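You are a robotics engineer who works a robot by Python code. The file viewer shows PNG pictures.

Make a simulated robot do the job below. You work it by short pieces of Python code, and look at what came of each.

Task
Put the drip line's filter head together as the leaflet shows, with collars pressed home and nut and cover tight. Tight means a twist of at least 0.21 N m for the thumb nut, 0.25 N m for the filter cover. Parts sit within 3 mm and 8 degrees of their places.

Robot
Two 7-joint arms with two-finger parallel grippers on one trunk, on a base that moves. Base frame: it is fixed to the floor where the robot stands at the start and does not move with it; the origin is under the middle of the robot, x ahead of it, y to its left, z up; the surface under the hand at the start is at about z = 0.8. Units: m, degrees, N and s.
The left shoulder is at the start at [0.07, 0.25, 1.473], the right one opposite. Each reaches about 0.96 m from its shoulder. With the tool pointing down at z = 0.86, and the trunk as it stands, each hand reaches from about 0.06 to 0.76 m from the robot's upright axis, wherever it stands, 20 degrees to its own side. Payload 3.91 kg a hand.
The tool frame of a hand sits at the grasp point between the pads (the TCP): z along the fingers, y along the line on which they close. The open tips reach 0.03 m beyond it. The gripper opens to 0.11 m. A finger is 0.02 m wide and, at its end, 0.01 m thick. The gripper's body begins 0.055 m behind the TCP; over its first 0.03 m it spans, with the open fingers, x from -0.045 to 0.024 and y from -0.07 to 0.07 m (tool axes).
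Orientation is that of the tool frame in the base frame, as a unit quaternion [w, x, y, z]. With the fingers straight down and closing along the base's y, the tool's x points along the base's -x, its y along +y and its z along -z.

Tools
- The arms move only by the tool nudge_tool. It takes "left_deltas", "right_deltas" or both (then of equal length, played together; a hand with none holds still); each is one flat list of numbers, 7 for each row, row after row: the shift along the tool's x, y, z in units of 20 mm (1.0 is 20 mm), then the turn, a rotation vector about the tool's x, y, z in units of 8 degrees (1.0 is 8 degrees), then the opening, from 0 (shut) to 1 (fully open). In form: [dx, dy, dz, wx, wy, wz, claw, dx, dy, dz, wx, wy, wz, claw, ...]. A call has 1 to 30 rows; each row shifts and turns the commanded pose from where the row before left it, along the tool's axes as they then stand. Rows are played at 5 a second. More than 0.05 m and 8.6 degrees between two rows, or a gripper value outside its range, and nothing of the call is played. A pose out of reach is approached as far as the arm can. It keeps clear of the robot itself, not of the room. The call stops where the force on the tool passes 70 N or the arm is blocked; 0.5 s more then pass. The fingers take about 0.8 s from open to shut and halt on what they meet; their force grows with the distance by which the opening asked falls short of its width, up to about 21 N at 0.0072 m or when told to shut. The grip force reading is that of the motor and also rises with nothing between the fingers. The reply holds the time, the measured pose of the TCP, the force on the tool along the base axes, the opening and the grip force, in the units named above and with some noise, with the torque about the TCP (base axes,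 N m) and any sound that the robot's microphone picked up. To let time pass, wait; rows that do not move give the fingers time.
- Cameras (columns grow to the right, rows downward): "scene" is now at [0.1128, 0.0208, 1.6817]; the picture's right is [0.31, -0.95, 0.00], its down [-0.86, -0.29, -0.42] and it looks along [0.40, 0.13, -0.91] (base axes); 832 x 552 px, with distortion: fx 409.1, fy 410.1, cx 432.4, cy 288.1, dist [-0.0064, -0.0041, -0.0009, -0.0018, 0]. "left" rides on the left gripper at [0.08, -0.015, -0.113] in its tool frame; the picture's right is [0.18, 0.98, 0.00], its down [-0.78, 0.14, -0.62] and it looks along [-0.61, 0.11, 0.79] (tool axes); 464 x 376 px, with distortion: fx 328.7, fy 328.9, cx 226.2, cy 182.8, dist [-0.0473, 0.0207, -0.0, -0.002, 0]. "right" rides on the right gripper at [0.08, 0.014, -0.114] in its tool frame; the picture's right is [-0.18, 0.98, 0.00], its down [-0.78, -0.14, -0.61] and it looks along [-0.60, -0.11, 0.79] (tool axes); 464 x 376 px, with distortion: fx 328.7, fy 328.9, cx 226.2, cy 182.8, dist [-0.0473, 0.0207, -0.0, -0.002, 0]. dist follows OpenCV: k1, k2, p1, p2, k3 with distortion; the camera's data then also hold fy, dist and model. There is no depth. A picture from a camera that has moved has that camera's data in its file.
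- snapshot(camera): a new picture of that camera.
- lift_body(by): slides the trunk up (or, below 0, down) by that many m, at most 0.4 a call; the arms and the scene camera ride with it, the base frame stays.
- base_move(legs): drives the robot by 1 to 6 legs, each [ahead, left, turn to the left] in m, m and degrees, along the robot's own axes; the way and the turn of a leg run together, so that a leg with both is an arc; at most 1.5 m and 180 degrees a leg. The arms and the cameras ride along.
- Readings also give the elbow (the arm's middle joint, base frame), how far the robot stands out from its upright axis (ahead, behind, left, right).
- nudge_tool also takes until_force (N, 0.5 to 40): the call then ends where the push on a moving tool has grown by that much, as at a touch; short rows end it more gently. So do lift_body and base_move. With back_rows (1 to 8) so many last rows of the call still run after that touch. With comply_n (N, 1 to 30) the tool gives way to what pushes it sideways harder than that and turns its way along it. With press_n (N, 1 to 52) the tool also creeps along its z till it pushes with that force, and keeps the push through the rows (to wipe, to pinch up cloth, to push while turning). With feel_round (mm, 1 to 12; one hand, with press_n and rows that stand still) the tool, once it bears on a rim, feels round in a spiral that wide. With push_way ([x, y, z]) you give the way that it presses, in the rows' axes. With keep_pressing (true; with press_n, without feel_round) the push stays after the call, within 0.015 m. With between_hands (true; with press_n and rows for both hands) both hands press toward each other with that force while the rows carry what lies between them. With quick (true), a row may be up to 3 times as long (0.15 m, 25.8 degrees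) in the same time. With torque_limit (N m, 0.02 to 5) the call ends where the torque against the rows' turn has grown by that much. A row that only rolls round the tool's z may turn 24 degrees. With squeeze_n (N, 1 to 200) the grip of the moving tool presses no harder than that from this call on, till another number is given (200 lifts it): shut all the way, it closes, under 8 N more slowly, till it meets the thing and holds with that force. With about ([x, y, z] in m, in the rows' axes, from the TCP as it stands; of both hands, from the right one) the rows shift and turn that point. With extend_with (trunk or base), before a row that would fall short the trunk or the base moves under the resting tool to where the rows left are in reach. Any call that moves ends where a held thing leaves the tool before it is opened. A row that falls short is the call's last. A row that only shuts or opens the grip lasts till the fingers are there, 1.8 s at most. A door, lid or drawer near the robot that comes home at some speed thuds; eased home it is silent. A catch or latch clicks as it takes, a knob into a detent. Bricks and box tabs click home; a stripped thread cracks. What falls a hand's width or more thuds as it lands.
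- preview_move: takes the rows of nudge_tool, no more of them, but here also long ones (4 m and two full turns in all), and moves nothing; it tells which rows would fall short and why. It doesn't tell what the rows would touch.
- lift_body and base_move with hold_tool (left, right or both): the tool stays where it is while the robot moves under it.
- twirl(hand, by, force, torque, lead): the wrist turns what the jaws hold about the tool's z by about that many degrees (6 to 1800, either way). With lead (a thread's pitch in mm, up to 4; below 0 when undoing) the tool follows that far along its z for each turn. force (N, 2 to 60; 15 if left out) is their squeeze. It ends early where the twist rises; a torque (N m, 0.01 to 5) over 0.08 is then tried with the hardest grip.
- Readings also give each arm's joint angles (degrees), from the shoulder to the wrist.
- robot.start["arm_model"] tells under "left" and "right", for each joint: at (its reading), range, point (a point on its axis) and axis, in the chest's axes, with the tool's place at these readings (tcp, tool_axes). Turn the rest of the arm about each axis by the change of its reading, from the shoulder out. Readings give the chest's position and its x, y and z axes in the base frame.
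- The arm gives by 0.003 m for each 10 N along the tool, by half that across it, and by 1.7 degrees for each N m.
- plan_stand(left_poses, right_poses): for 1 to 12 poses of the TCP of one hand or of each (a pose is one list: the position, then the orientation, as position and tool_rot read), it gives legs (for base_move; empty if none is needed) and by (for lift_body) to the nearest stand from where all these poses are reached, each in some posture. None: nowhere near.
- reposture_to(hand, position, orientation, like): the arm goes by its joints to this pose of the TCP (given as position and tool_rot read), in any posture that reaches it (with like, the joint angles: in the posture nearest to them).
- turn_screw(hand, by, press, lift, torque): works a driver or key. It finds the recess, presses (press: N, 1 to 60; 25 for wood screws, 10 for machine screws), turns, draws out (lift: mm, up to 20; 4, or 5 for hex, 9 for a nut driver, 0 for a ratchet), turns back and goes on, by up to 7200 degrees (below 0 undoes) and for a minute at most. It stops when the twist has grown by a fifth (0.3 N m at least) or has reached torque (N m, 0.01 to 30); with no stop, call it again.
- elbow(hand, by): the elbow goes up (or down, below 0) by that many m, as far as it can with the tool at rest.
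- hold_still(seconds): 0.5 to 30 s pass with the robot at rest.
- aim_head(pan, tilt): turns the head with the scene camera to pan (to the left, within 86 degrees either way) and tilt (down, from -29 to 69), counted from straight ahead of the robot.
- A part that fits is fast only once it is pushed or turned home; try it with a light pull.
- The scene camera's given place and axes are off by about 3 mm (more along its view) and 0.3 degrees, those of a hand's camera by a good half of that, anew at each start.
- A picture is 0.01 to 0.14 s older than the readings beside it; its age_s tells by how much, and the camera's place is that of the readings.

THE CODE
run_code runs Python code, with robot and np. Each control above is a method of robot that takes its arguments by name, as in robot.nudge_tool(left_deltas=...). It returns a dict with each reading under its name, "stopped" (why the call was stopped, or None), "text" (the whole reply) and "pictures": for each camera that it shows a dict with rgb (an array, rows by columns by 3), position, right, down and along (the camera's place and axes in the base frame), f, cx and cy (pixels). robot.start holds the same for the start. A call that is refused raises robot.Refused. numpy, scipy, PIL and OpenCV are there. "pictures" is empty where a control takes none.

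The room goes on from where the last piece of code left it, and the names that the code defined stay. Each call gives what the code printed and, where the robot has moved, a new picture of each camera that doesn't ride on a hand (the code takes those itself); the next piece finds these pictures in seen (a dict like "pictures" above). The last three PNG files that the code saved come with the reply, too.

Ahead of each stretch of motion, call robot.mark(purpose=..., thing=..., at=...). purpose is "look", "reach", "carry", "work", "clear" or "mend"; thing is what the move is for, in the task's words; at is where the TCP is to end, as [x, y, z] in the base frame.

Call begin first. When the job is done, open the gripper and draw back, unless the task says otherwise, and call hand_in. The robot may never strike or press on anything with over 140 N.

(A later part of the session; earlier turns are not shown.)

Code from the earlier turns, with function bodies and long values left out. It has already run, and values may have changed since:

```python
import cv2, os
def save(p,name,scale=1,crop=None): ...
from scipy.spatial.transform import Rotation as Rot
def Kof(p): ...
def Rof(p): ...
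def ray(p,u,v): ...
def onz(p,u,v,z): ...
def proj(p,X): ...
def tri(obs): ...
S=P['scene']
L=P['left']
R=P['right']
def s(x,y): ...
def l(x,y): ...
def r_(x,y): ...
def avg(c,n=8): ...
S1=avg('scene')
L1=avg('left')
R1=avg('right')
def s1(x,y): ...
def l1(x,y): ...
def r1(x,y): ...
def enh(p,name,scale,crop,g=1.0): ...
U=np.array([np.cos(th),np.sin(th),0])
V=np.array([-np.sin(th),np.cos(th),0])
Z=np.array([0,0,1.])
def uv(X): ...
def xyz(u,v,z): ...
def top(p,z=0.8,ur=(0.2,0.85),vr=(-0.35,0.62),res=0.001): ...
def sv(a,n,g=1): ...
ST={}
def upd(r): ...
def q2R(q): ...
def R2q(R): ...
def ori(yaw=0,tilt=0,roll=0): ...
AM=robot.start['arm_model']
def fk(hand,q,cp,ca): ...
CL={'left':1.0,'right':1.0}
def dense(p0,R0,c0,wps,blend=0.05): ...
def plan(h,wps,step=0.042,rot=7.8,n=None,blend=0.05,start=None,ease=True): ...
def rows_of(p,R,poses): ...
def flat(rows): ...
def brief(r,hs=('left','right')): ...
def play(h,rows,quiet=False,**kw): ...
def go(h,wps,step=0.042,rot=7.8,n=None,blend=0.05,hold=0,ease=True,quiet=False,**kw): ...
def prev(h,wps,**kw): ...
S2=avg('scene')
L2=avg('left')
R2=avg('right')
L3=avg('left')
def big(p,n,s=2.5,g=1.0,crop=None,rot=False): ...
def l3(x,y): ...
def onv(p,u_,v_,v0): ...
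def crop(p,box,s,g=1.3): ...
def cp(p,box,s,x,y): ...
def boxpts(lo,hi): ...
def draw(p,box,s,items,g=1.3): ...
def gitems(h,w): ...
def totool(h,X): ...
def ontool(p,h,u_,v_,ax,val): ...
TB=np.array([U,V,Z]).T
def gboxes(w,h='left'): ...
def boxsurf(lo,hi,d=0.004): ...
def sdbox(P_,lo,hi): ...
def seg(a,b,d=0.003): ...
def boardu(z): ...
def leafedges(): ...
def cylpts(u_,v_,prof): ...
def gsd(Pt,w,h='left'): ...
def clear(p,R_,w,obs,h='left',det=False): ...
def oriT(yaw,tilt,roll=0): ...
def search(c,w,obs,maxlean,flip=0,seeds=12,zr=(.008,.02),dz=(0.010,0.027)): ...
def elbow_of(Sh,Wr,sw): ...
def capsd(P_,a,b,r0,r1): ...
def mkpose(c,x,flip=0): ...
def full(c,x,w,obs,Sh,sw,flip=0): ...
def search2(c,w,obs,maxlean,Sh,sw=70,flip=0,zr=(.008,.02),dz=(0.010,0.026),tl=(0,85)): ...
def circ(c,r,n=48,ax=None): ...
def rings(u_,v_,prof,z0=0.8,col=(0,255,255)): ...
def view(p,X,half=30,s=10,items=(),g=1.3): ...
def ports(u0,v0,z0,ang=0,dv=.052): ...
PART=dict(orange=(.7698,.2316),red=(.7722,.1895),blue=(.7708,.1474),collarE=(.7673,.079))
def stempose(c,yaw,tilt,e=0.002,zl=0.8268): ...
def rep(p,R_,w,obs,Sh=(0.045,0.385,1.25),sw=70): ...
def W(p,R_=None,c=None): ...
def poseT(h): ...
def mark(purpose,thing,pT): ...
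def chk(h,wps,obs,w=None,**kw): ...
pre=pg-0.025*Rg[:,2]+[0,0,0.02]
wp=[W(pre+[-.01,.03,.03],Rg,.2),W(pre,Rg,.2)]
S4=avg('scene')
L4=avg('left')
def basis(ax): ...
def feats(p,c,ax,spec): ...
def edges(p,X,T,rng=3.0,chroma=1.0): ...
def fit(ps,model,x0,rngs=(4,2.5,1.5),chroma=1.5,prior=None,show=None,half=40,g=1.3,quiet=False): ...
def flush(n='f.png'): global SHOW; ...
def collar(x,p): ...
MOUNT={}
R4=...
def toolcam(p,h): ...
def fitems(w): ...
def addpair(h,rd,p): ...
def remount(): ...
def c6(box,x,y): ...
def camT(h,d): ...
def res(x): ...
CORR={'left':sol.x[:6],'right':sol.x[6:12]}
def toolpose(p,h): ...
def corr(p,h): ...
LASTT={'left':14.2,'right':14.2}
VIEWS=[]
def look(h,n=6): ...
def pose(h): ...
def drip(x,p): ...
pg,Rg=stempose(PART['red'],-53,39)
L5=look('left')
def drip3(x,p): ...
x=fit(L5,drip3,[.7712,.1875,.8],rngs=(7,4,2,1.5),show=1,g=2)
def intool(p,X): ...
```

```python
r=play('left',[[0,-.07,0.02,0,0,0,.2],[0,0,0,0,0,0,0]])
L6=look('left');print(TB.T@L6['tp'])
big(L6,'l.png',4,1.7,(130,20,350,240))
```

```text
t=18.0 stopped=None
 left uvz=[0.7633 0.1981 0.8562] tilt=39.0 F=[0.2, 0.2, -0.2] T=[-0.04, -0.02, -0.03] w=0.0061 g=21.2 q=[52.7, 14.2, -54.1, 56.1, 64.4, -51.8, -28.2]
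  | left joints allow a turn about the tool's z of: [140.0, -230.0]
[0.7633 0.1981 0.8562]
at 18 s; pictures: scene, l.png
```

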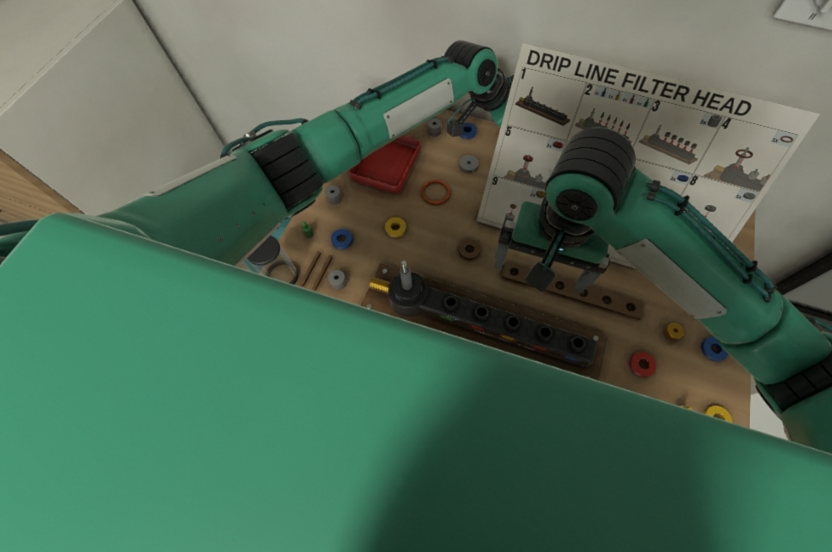

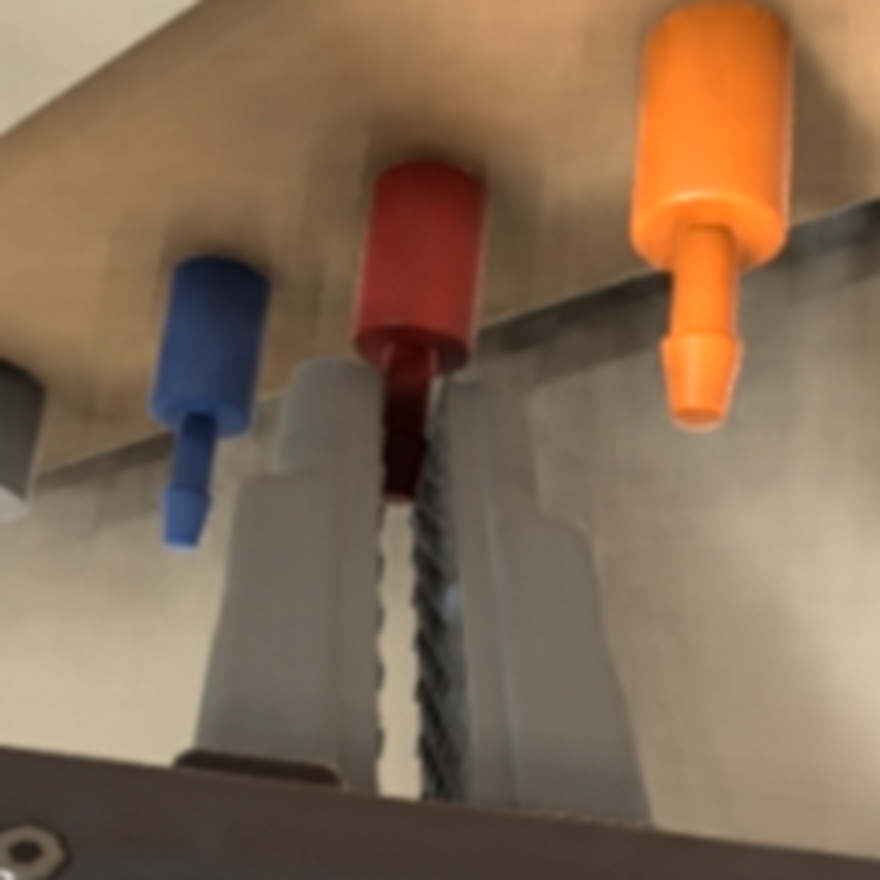

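```python
R4c=corr(R4,'right')
def port(x,p): return xyz(x[0],x[1],.854),Z,[('c',x[2],0,'all'),('c',x[3],0,'all')]
x=fit(R4c,port,[*uv(onz(R4c,139/2.5,41/2.5,.854))[:2],.0075,.0105],show=1,g=3,half=28)
def five(idx):
    def m(x,p):
        return [(xyz(x[0]+i*x[3],x[1]-i*x[4],x[2]),Z,[('c',x[5],0,'all')]) for i in idx]
    return m
_feats=feats
def feats(p,*a):
    if isinstance(a[0],tuple):
        o=[_feats(p,*b) for b in a];return np.vstack([b[0] for b in o]),np.vstack([b[1] for b in o])
    return _feats(p,*a)
L1c=corr(L1,'left');R1c=corr(R1,'right')
fit(L1c,five(range(4)),[.3425,.211,.854,0,.052,.0075],prior=[1,1,.0001,1,1,1],show=1,g=2)
fit(R1c,five(range(1,5)),[.344,.211,.854,0,.052,.0075],prior=[1,1,.0001,1,1,1],show=1,g=2.5)
fit(S4,five(range(5)),[.344,.211,.854,0,.052,.0075],prior=[1,1,.0001,1,1,1],show=1,g=2.5)
fit(S1,five(range(5)),[.344,.211,.854,0,.052,.0075],prior=[1,1,.0001,1,1,1],show=1,g=2.5)
flush()
print(ST['left_position'],L6['tp'])
```

```text
fit [0.339  0.0026 0.0079 0.0111] med res 0.04
fit [ 0.3442  0.2103  0.854  -0.0009  0.0524  0.0076] med res 0.04
fit [ 0.3447  0.2116  0.854  -0.0009  0.0522  0.0076] med res 0.04
fit [ 0.345   0.2124  0.854  -0.0009  0.0529  0.0077] med res 0.06
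fit [ 0.3468  0.2135  0.854  -0.0008  0.0526  0.0071] med res 0.05
[0.7309, 0.2953, 0.8571] [0.7309 0.2961 0.8562]
at 18 s; pictures: f.png
```

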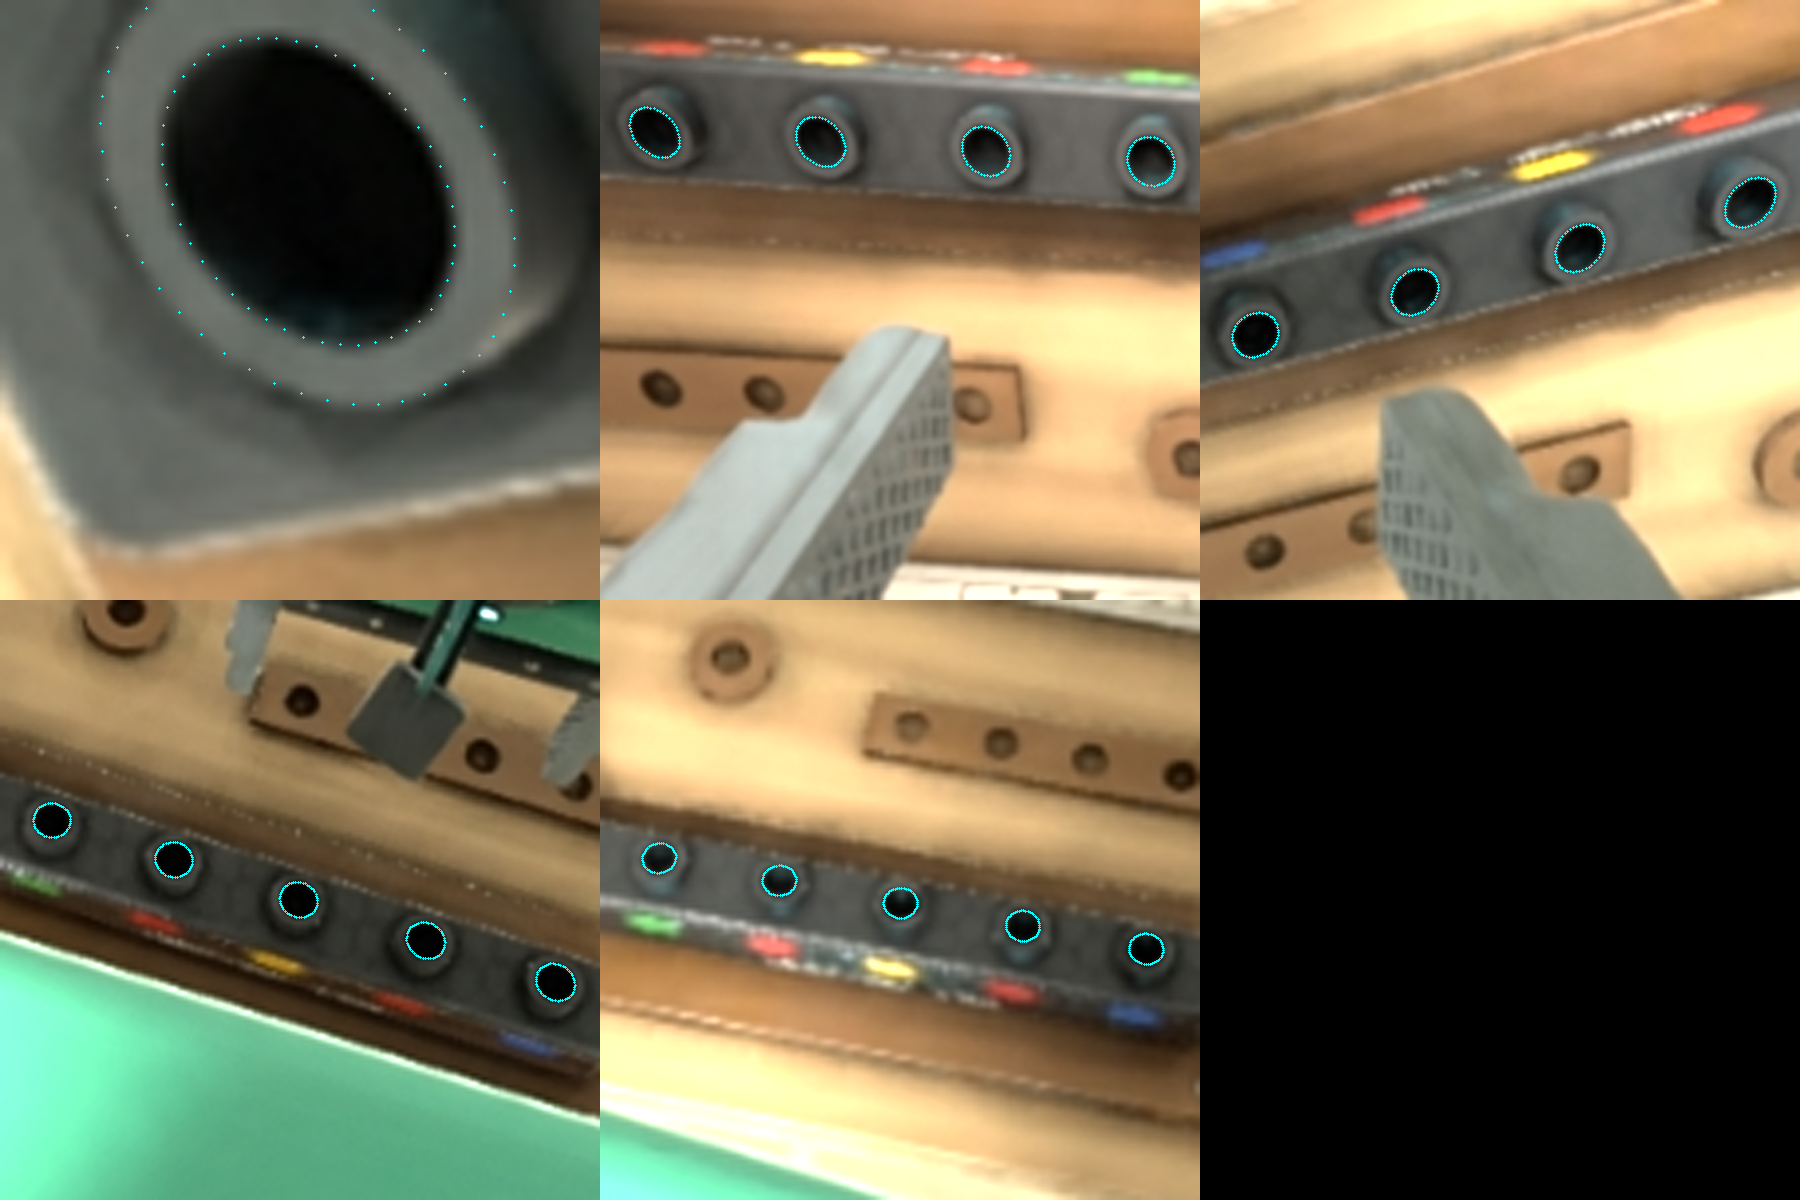

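```python
sv(np.hstack([crop(S,(560,100,832,460),2.5),crop(S1,(560,100,832,460),2.5)]),'a.png')
sv(np.hstack([crop(S2,(560,100,832,460),2.5),crop(S4,(560,100,832,460),2.5)]),'b.png')
```

```text
at 18 s; pictures: a.png, b.png
```

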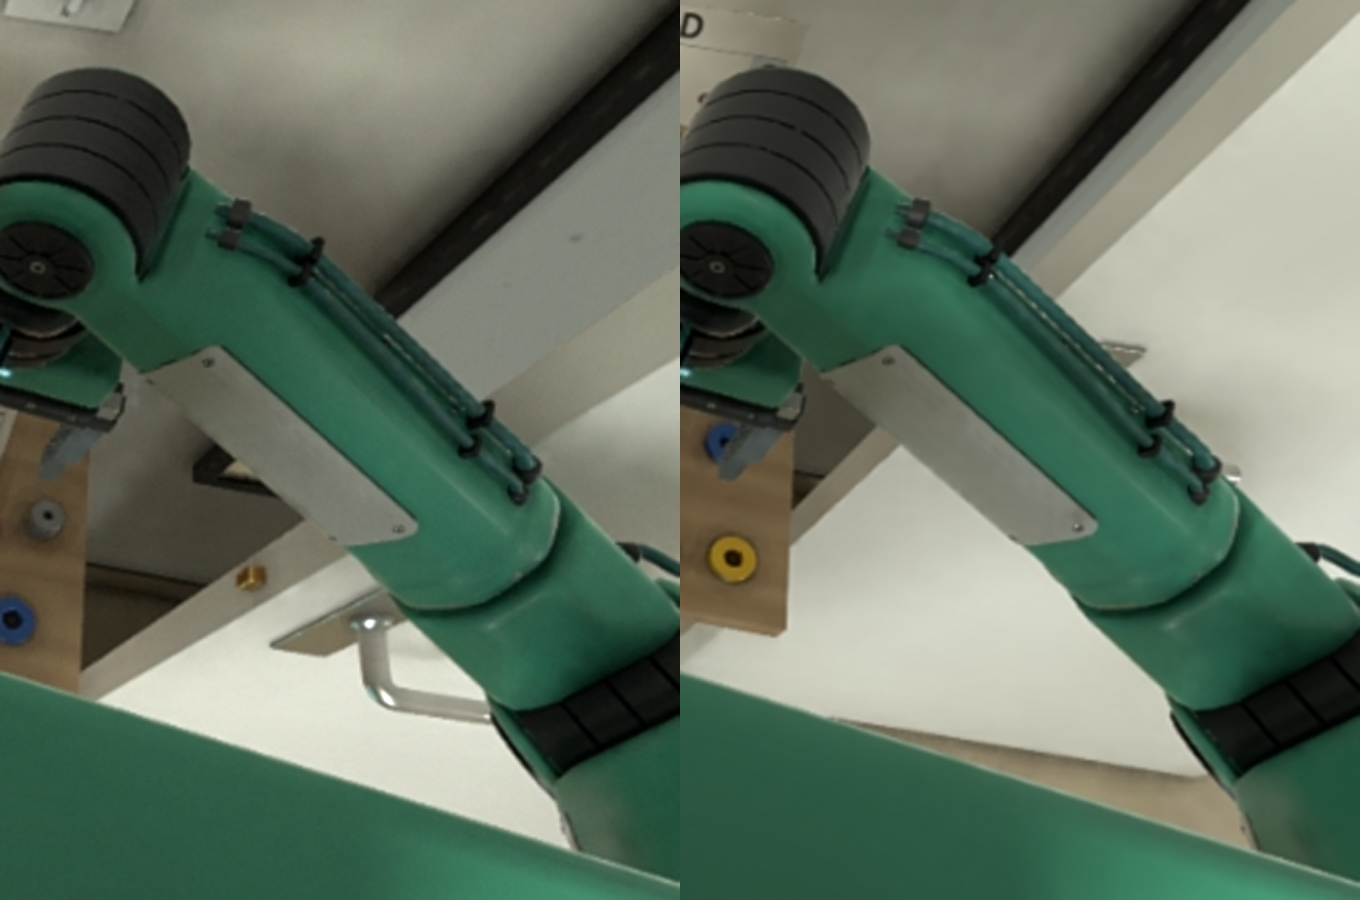

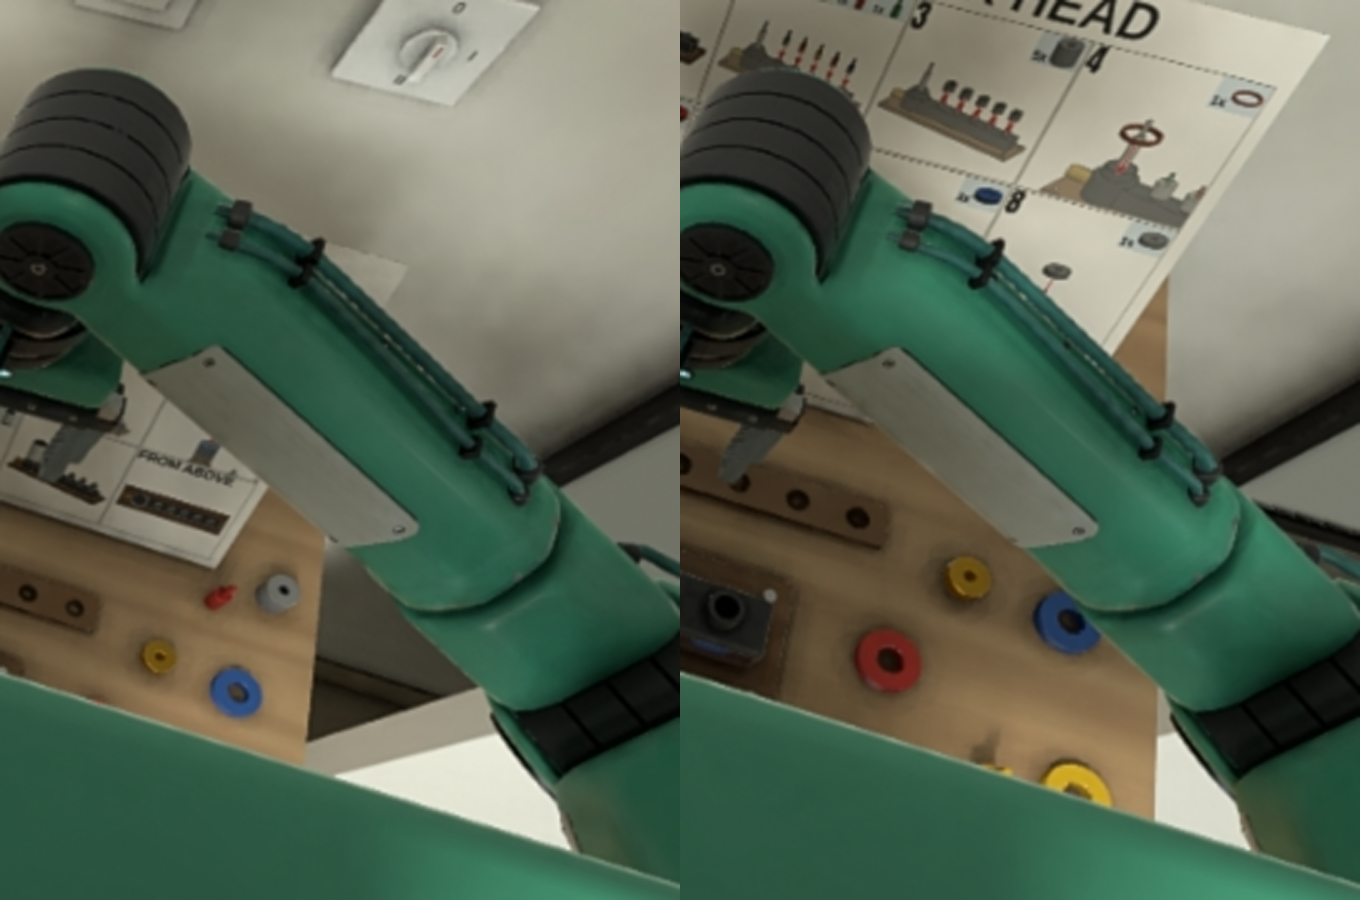

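```python
def pp_(x,y): return (560+(x+.5)/2.5-.5,100+(y+.5)/2.5-.5)
A=[];b=[]
for p,pts in((S,[(100,700),(680,365)]),(S1,[(215,445),(680,20)]),(S2,[(340,775),(505,728)])):
    for q in pts:
        d=TB.T@ray(p,*pp_(*q));o=TB.T@p['position'];n=np.array([-d[1],d[0]]);n/=np.linalg.norm(n);A.append(n);b.append(n@o[:2]);print(np.degrees(np.arctan2(d[1],d[0])),end=' ')
print('door edge',np.linalg.lstsq(np.array(A),np.array(b),rcond=None)[0])
print('door bottom',uv(onz(S1,*pp_(155,720),.01)),uv(onz(S1,*pp_(520,775),.01)))
print('handle',uv(onz(S,*pp_(385,700),1.03)),uv(onz(S,*pp_(370,625),1.03)))
```

```text
-51.60243408047262 -51.848424743087485 -38.996187302236976 -39.46842650898727 -58.861160045955934 -58.615708151655966 door edge [ 0.3937 -0.3461]
door bottom [ 0.3992 -0.6646  0.01  ] [ 0.4188 -1.244   0.01  ]
handle [ 0.3355 -0.411   1.03  ] [ 0.3848 -0.4058  1.03  ]
at 18 s; pictures: none, as the robot has not moved
```

```python
def pose(h):
    p=robot.snapshot(camera=h)['pictures'][h];pc,Rc=toolpose(p,h)
    pr=np.array(ST[h+'_position']);Rr=q2R(ST[h+'_tool_rot'])
    return (pc+pr)/2,Rot.from_matrix([Rc,Rr]).mean().as_matrix()
def go2(wl,wr,step=0.042,rot=7.8,blend=.05,**kw):
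    n=max(len(plan('left',wl,step,rot,blend=blend)[0]),len(plan('right',wr,step,rot,blend=blend)[0]))
    a,_=plan('left',wl,step,rot,n=n,blend=blend);b,_=plan('right',wr,step,rot,n=n,blend=blend)
    return play2(a,b,**kw)
def play2(a,b,**kw):
    n=max(len(a),len(b));a=a+[[0]*6+[a[-1][6]]]*(n-len(a));b=b+[[0]*6+[b[-1][6]]]*(n-len(b))
    for i in range(0,n,30):
        r=upd(robot.nudge_tool(left_deltas=flat(a[i:i+30]),right_deltas=flat(b[i:i+30]),**kw))
        CL['left']=a[min(i+30,n)-1][6];CL['right']=b[min(i+30,n)-1][6]
        if r['stopped']: break
    brief(r);print('elbows',uv(np.array(r['left_elbow'])),uv(np.array(r['right_elbow'])))
    return r
PORT=[np.array([.3440-.0009*i,.211-.052*i,.856]) for i in range(5)]
p0,R0=poseT('left')
held=R0.T@(np.array([.7712,.1882,.8])-p0);print('held',held*1000)
Ri=oriT(-45,39)
pi=PORT[3]+[0,0,.008]-Ri@held
wl=[W(p0+[-.004,.004,.055],R0,0),W([.70,.30,.96],R0),W([.55,.30,.995],R0),W(pi+[.02,.03,.05],Ri),W(pi,Ri)]
chk('left',wl[:3],['orange','blue','bdisc','plate','collarC'],w=.006)
Rv=oriT(75,27);pv=np.array([.365,-.13,.95])
wr=[W(pv,Rv,.25)]
prev('left',wl);prev('right',wr)
```

```text
held [25.945   0.6879 51.8583]
clearance {'wall': 14.7, 'table': 34.8, 'leaf': 13.3, 'orange': 19.9, 'blue': 20.2}
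18 rows: left hand would fall short: row 16, 17, 18 (row 16: the arm would meet the other arm; short by 0.012 m and 0.0 degrees; another posture of the arm reaches the last pose; with extend_with the robot looks for a place from which the rows are in reach)
12 rows: every row is in reach
at 18 s; pictures: scene
```

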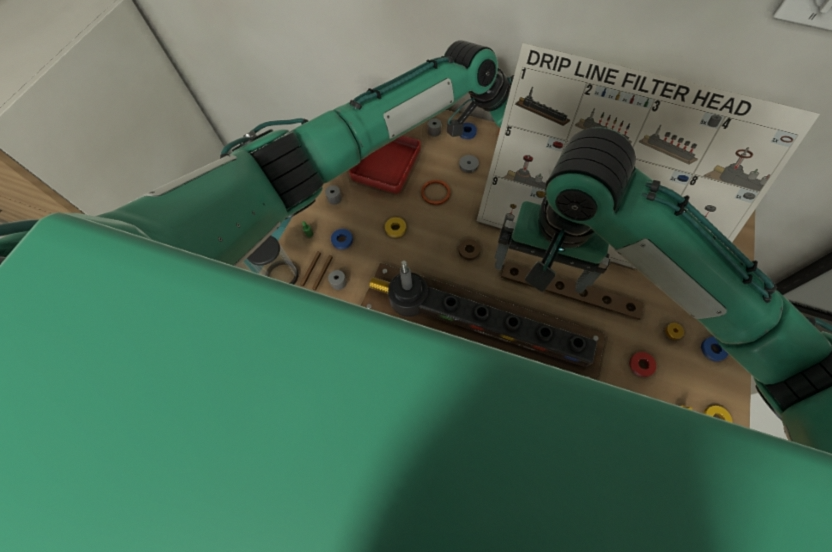

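```python
def fkj(hand,q,cp,ca):
    m=AM[hand];T=np.eye(4);pts=[];axs=[]
    for i in range(7):
        p=np.array(m['point'][i]);a=np.array(m['axis'][i]);a=a/np.linalg.norm(a)
        pts.append(T[:3,:3]@p+T[:3,3]);axs.append(T[:3,:3]@a)
        Rj=Rot.from_rotvec(a*np.radians(q[i]-m['at'][i])).as_matrix()
        Tj=np.eye(4);Tj[:3,:3]=Rj;Tj[:3,3]=p-Rj@p;T=T@Tj
    C=np.array(ca).T;cp=np.array(cp)
    tcp=cp+C@(T@np.r_[m['tcp'],1])[:3];Rt=C@T[:3,:3]@np.array(m['tool_axes']).T
    pts=cp+np.array(pts)@C.T;axs=np.array(axs)@C.T
    J=np.vstack([np.cross(axs,tcp-pts).T,axs.T])
    return tcp,Rt,pts,J
def track(hand,q,poses,cp,ca,wt=np.ones(7),sub=4):
    q=np.array(q,float);out=[];rg=np.array(AM[hand]['range'])
    for p,R_,*_ in poses:
        for k in range(sub+3):
            t,Rt,pts,J=fkj(hand,q,cp,ca);e=np.r_[p-t,Rot.from_matrix(R_@Rt.T).as_rotvec()]/max(sub-k,1)
            w=np.array(wt,float)
            for it in range(2):
                dq=np.degrees(w*(J.T@np.linalg.solve((J*w)@J.T+1e-6*np.eye(6),e)))
                bad=((q+dq<rg[:,0])|(q+dq>rg[:,1]))
                if not bad.any(): break
                w[bad]=1e-6
            q=np.clip(q+dq,rg[:,0],rg[:,1])
        out.append((q.copy(),fkj(hand,q,cp,ca)[2]@TB))
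    return out
cp2=[-0.0379,0.1359,1.4726];ca2=[[0.9912,0.1322,-0.0031],[-0.1322,0.9912,-0.0011],[0.0029,0.0015,1.0]]
q0=[35.2,59.6,-49.4,120.8,64.0,-94.2,50.7]
t,Rt,_,_=fkj('left',q0,cp2,ca2)
_,ps=plan('left',[(xyz(0.705,0.38,1.0),ori(-84,33),1)],start=(t,Rt))
print(track('left',q0,ps,cp2,ca2)[-1][0],'seen [50.1, 25.3, -50.4, 46.9, 84.3, -70.3, -80.5]')
cp3=ST['chest position'];q1=[60.3,34.4,-49.3,68.2,87.4,-83.9,-61.0]
t,Rt,_,_=fkj('left',q1,cp3,ca2)
_,ps=plan('left',wp,start=(t,Rt))
print(track('left',q1,ps,cp3,ca2)[-1][0],'seen [53.6, 18.4, -53.9, 63.8, 64.5, -55.8, -24.3]')
def predict(h,wps,every=3,**kw):
    _,ps=plan(h,wps,**kw);o=track(h,ST[h+'_joint angles'],ps,ST['chest position'],ST['chest axes'])
    for i,(q,pts) in enumerate(o):
        if i%every==0 or i==len(o)-1: print(i,np.round(q),'elbow',np.round(pts[3],3),'wrist',np.round(pts[5],3))
    return o
predict('left',wl);predict('right',wr);
```

```text
[ 50.8775  24.7401 -51.4124  44.8479  85.5098 -70.0801 -81.5687] seen [50.1, 25.3, -50.4, 46.9, 84.3, -70.3, -80.5]
[ 53.7504  17.9013 -53.9245  62.2273  64.966  -55.4474 -25.2631] seen [53.6, 18.4, -53.9, 63.8, 64.5, -55.8, -24.3]
0 [ 54.  15. -54.  58.  65. -54. -27.] elbow [0.366 0.474 1.043] wrist [0.69  0.295 1.026]
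3 [ 52.  29. -51.  78.  67. -61. -20.] elbow [0.333 0.565 1.053] wrist [0.644 0.367 1.094]
6 [ 45.  42. -49. 103.  65. -64.  -8.] elbow [0.271 0.641 1.056] wrist [0.539 0.395 1.129]
9 [ 39.  44. -50. 122.  53. -68.  10.] elbow [0.243 0.652 1.041] wrist [0.432 0.348 1.137]
12 [ 35.  33. -58. 131.  34. -79.  27.] elbow [0.252 0.59  0.989] wrist [0.345 0.258 1.127]
15 [ 30.  19. -69. 133.  15. -89.  37.] elbow [0.245 0.501 0.937] wrist [0.263 0.171 1.105]
17 [ 27.  18. -74. 129.   9. -86.  39.] elbow [0.227 0.488 0.923] wrist [0.247 0.148 1.068]
0 [  44.   23.  -62.  121.   54. -113.   75.] elbow [ 0.312 -0.253  1.   ] wrist [0.392 0.08  1.142]
3 [  42.   38.  -61.  130.   54. -101.   52.] elbow [ 0.272 -0.345  1.028] wrist [ 0.367 -0.004  1.139]
6 [ 38.  54. -58. 135.  58. -83.  24.] elbow [ 0.207 -0.429  1.077] wrist [ 0.35  -0.092  1.132]
9 [ 34.  71. -55. 134.  70. -63.  -9.] elbow [ 0.136 -0.487  1.149] wrist [ 0.343 -0.18   1.123]
11 [ 32.  76. -55. 133.  77. -57. -25.] elbow [ 0.114 -0.499  1.177] wrist [ 0.343 -0.213  1.119]
at 18 s; pictures: none, as the robot has not moved
```

```python
def family(h,q,p,R_,cp=None,ca=None):
    "postures that reach the pose, along the self-motion from q"
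    cp=ST['chest position'] if cp is None else cp;ca=ST['chest axes'] if ca is None else ca
    rg=np.array(AM[h]['range']);out=[]
    def solve(q):
        for k in range(30):
            t,Rt,pts,J=fkj(h,q,cp,ca);e=np.r_[p-t,Rot.from_matrix(R_@Rt.T).as_rotvec()]
            if np.abs(e).max()<1e-5: break
            dq=np.degrees(J.T@np.linalg.solve(J@J.T+1e-5*np.eye(6),e));q=q+dq*min(1,15/np.abs(dq).max())
        return q,J,pts
    q,J,pts=solve(np.array(q,float))
    for sg in(-1,1):
        qq=q.copy();n0=None;L_=[]
        for i in range(45):
            qq,J,pts=solve(qq);n=np.linalg.svd(J)[2][-1]
            if n0 is None: n=n*sg*np.sign(n[2])
            elif n@n0<0: n=-n
            n0=n;L_.append((qq.copy(),pts@TB,float(np.minimum(qq-rg[:,0],rg[:,1]-qq).min())));qq=qq+n*5
        out=L_[::-1] if sg<0 else out+L_[1:]
    return out
def showfam(F,every=3):
    for i,(q,pts,m) in enumerate(F):
        if m>0 and i%every==0: print(i,np.round(q),'elbow',np.round(pts[3],3),'margin %.0f'%m)
def jpath(h,q0,q1,n=8):
    for s_ in np.linspace(0,1,n):
        t,Rt,pts,_=fkj(h,np.array(q0)+(np.array(q1)-q0)*s_,ST['chest position'],ST['chest axes'])
        print('tcp',np.round(uv(t),3),'tilt %.0f'%np.degrees(np.arccos(-Rt[2,2])),'elbow',np.round(uv(pts[3]),3))
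pa=pi+[0,0,.045]
F=family('left',[27,18,-74,129,9,-86,39],TB@pa,TB@Ri);showfam(F)
```

```text
9 [ 122.  -19. -140.  133.   18.  -51.  148.] elbow [0.368 0.241 1.451] margin 4
12 [ 117.  -13. -138.  133.   21.  -54.  137.] elbow [0.397 0.283 1.424] margin 9
15 [ 110.   -7. -134.  133.   24.  -57.  126.] elbow [0.421 0.325 1.389] margin 11
18 [ 104.   -1. -129.  133.   26.  -61.  116.] elbow [0.436 0.366 1.346] margin 11
21 [  96.    5. -124.  133.   27.  -66.  106.] elbow [0.443 0.403 1.297] margin 11
24 [  89.    9. -118.  133.   27.  -70.   97.] elbow [0.441 0.435 1.244] margin 11
27 [  80.   13. -112.  133.   26.  -74.   88.] elbow [0.431 0.46  1.19 ] margin 11
30 [  72.   16. -105.  133.   25.  -78.   79.] elbow [0.412 0.479 1.137] margin 11
33 [ 63.  18. -98. 133.  23. -82.  70.] elbow [0.387 0.49  1.085] margin 11
36 [ 54.  18. -90. 133.  21. -86.  62.] elbow [0.355 0.494 1.037] margin 11
39 [ 45.  18. -83. 133.  18. -89.  53.] elbow [0.319 0.491 0.992] margin 11
42 [ 36.  16. -76. 133.  15. -91.  45.] elbow [0.277 0.481 0.953] margin 11
45 [ 28.  14. -69. 133.  12. -94.  36.] elbow [0.233 0.464 0.92 ] margin 11
48 [ 19.  10. -63. 133.   8. -95.  26.] elbow [0.185 0.44  0.894] margin 11
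51 [ 12.   6. -57. 133.   3. -96.  17.] elbow [0.136 0.409 0.876] margin 11
54 [  4.   0. -51. 133.  -1. -96.   7.] elbow [0.087 0.373 0.867] margin 11
57 [ -3.  -6. -47. 133.  -6. -96.  -3.] elbow [0.04  0.332 0.868] margin 11
60 [ -9. -12. -43. 133. -10. -94. -13.] elbow [-0.004  0.288  0.879] margin 11
63 [-16. -19. -39. 133. -14. -92. -23.] elbow [-0.042  0.241  0.901] margin 4
at 18 s; pictures: none, as the robot has not moved
```

```python
wl1=[W(p0+[-.004,.004,.055],R0,0),W([.70,.30,.96],R0),W([.58,.31,1.01],R0)]
mark('carry','red dripper to its port',pi)
r=go2(wl1,wr,step=.035)
like=[72,16,-105,133,25,-78,79]
jpath('left',ST['left_joint angles'],like)
L7=look('left');big(L7,'l.png',2,1.3)
```

```text
t=21.5 stopped=None
 left uvz=[0.5786 0.3106 1.0079] tilt=39.0 F=[-0.9, -0.1, 0.3] T=[0.02, -0.03, 0.01] w=0.0061 g=20.8 q=[44.4, 46.0, -47.3, 110.8, 65.8, -66.4, -3.6]
 right uvz=[ 0.3637 -0.1291  0.9503] tilt=27.2 F=[0.5, -0.8, 0.1] T=[0.01, 0.01, -0.03] w=0.0278 g=0.0 q=[39.6, 78.6, -63.7, 133.9, 77.7, -54.2, -23.9]
  | left joints allow a turn about the tool's z of: [170.0, -220.0]
  | right joints allow a turn about the tool's z of: [190.0, -140.0]
elbows [0.2581 0.6632 1.0645] [ 0.1154 -0.5016  1.1962]
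tcp [0.575 0.309 1.01 ] tilt 39 elbow [0.255 0.665 1.067]
tcp [0.549 0.249 1.   ] tilt 37 elbow [0.282 0.641 1.066]
tcp [0.517 0.196 0.993] tilt 35 elbow [0.309 0.616 1.07 ]
tcp [0.482 0.15  0.988] tilt 35 elbow [0.334 0.59  1.077]
tcp [0.444 0.114 0.984] tilt 35 elbow [0.357 0.563 1.088]
tcp [0.405 0.087 0.979] tilt 36 elbow [0.378 0.535 1.102]
tcp [0.366 0.07  0.974] tilt 37 elbow [0.397 0.507 1.119]
tcp [0.329 0.062 0.969] tilt 40 elbow [0.413 0.479 1.138]
at 22 s; pictures: scene, l.png
```

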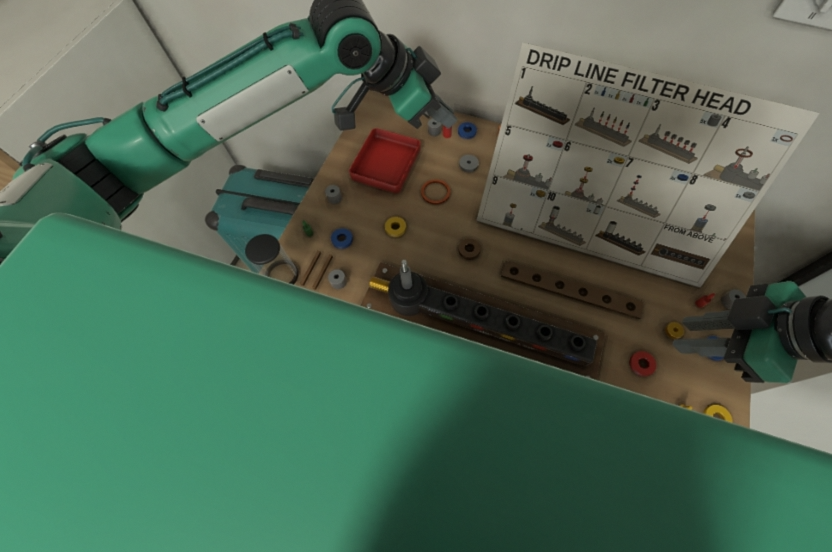

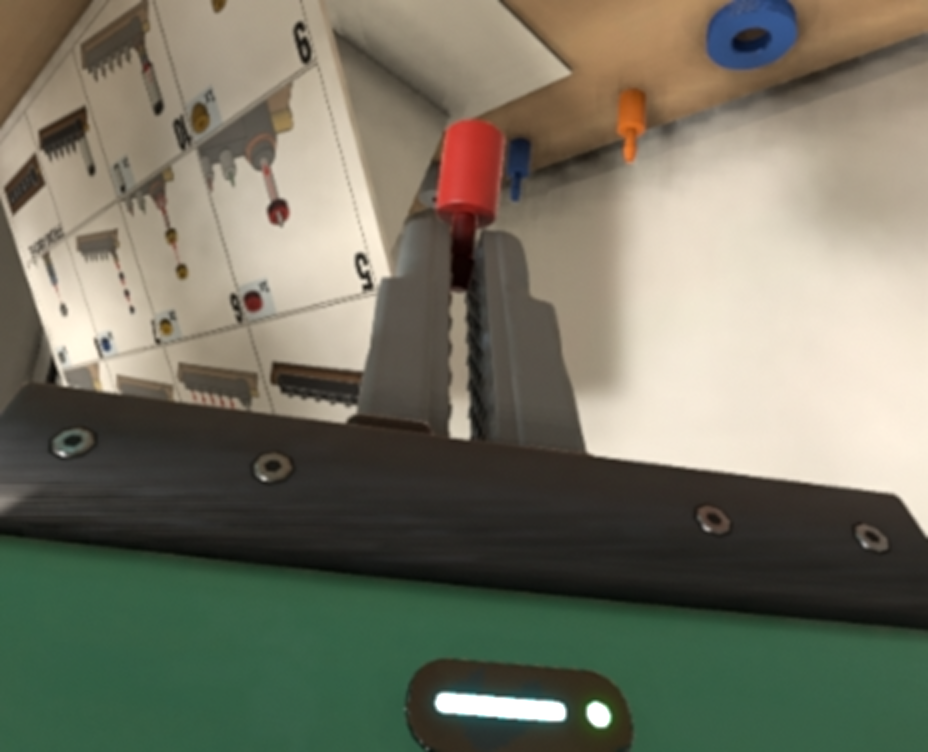

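```python
S5=avg('scene',10)
# rectified leaflet
def leaf(p,res=.0003):
    a=np.arange(.30,-.005,-res);b=np.arange(.225,-.21,-res);aa,bb=np.meshgrid(a,b,indexing='ij')
    X=(.538+.012*bb+aa*.49)[...,None]*U+bb[...,None]*V+(.806+aa*.872)[...,None]*Z
    m=proj(p,X.reshape(-1,3)).reshape(aa.shape+(2,)).astype(np.float32)
    return cv2.remap(np.asarray(p['rgb'],np.float32),m[...,0],m[...,1],cv2.INTER_CUBIC)
sv(leaf(S5),'a.png',1.7)
def repo(h,pT,RT,like=None):
    kw={} if like is None else dict(like=[float(x) for x in like])
    r=upd(robot.reposture_to(hand=h,position=[float(x) for x in TB@pT],orientation=R2q(TB@RT),**kw));brief(r,(h,));print('elbow',uv(np.array(r[h+'_elbow'])));return r
r=repo('left',pi+[0,0,.008],Ri,like)
L8=look('left');R8=look('right')
big(L8,'l.png',3,1.5,(60,0,400,220));big(R8,'r.png',3,2,(60,0,400,220))
```

```text
t=23.8 stopped=None
 left uvz=[0.3319 0.0628 0.93  ] tilt=39.0 F=[-0.4, 0.3, 0.2] T=[-0.01, 0.01, 0.01] w=0.0061 g=21.2 q=[65.3, 16.9, -105.5, 130.0, 19.6, -77.8, 76.0]
elbow [0.3953 0.4882 1.0959]
at 24 s; pictures: scene, a.png, l.png, r.png
```

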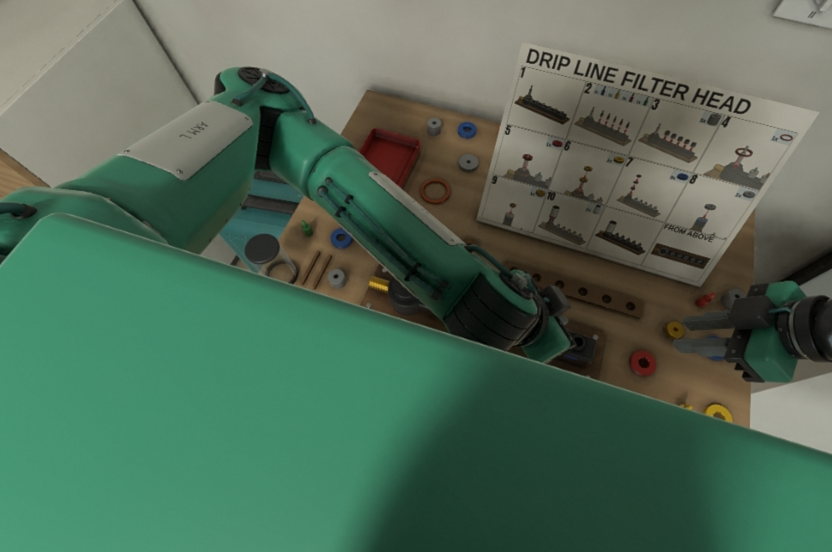

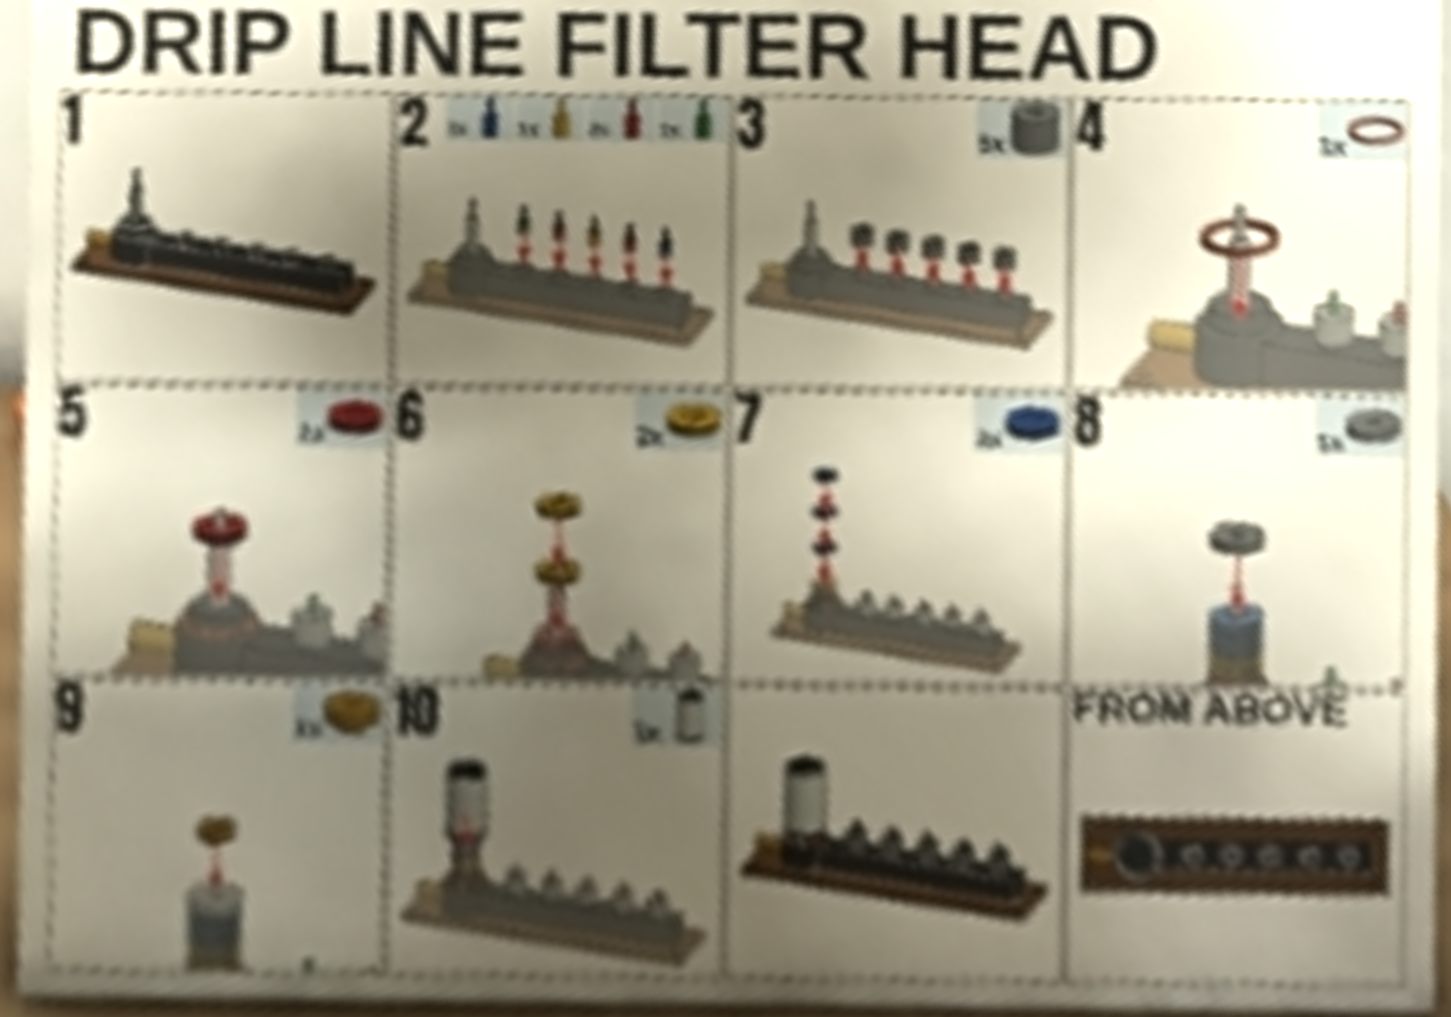

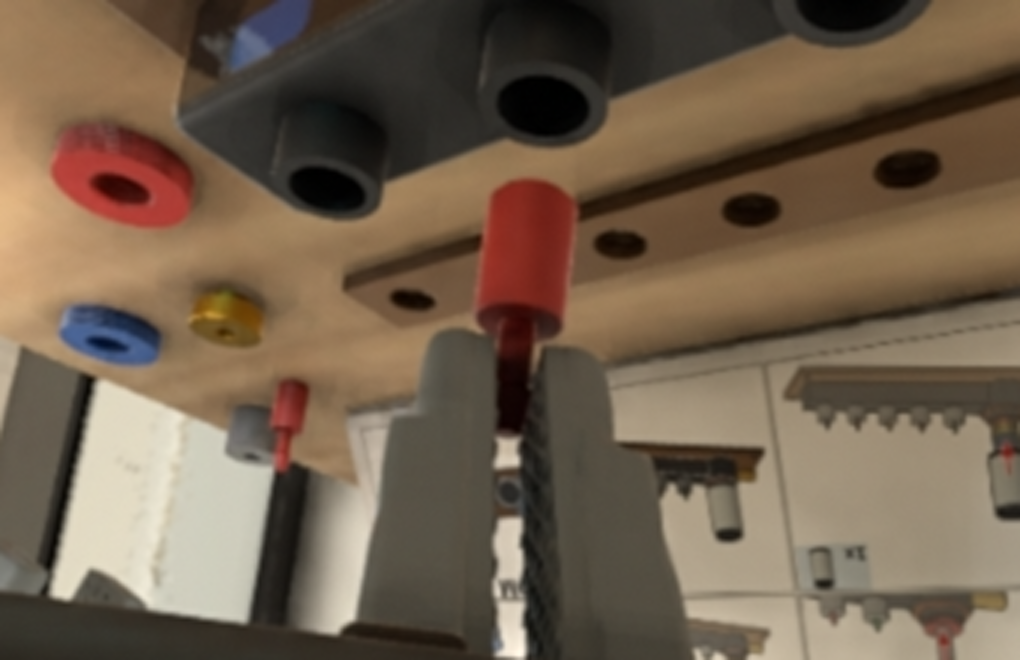

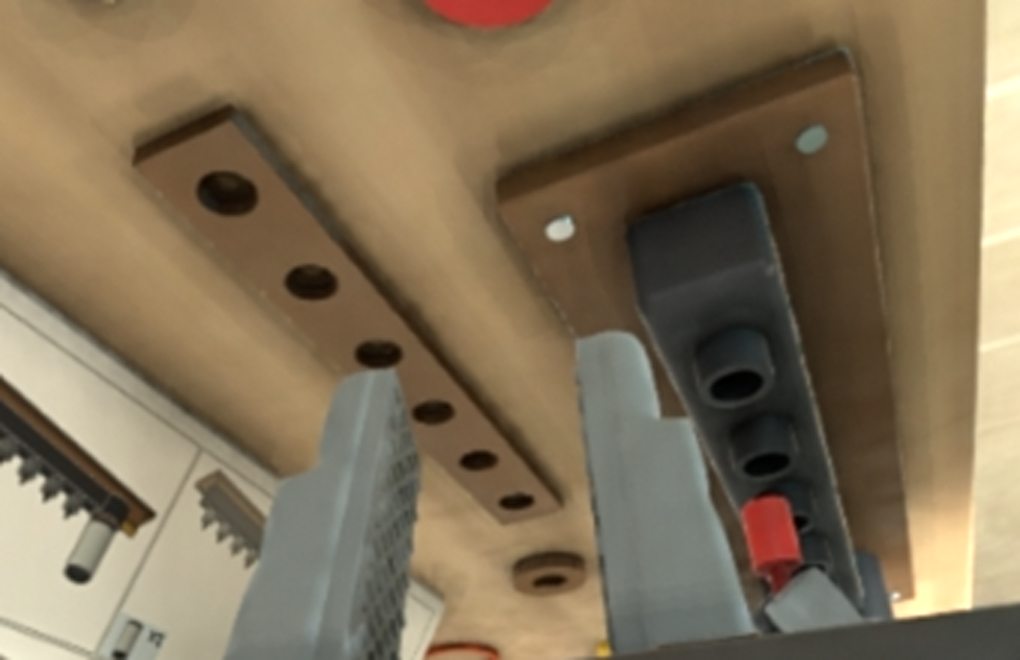

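```python
def dripm(zb,tilt=False):
    def m(x,p):
        ax=Z
        if tilt:
            d=xyz(x[0],x[1],zb)-p['position'];n=np.cross(Z,d);n/=np.linalg.norm(n);ax=Z+n*x[3]*10;ax=ax/np.linalg.norm(ax)
        return xyz(x[0],x[1],zb),ax,[('s',x[2],.002,x[2],.021),('c',x[2],0,'near')]
    return m
def portm(x,p): return xyz(x[0],x[1],.856),Z,[('c',x[2],0,'all')]
def portm2(x,p): return xyz(x[0],x[1],.856),Z,[('c',x[2],0,'all'),('c',.011,0,'far')]
def lateral(p,a,b):
    d=np.array(a[:2])-(TB.T@p['position'])[:2];n=np.array([-d[1],d[0]])/np.linalg.norm(d)
    return n,n@(np.array(a[:2])-b[:2])
pL,RL=poseT('left');db=pL+RL@held;print('dripper bottom by pose',db)
res_=[]
for p,g in((L8,2),(R8,2.5)):
    a=fit(p,portm,[*PORT[3][:2],.0078],show=1,g=g*1.5,half=25)
    b=fit(p,dripm(db[2],1),[db[0],db[1],.007,0],show=1,g=g,half=25)
    res_.append(lateral(p,a,b));print(res_[-1],'tilt deg',np.degrees(b[3]*10))
print('move by',np.linalg.solve(np.array([n for n,_ in res_]),[d for _,d in res_])*1000)
flush()
```

```text
dripper bottom by pose [0.3412 0.0546 0.8734]
fit [0.3416 0.0525 0.0078] med res 0.05
fit [0.3435 0.051  0.0069 0.0009] med res 0.04
(array([0.6312, 0.7757]), np.float64(-4.493885003016143e-05)) tilt deg 0.504699758823621
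fit [0.3399 0.0588 0.0076] med res 0.05
fit [0.3433 0.0546 0.0079 0.0014] med res 0.07
(array([-0.9969,  0.0792]), np.float64(0.003733271049336203)) tilt deg 0.7741396417512849
move by [-3.522  2.808]
at 24 s; pictures: f.png
```

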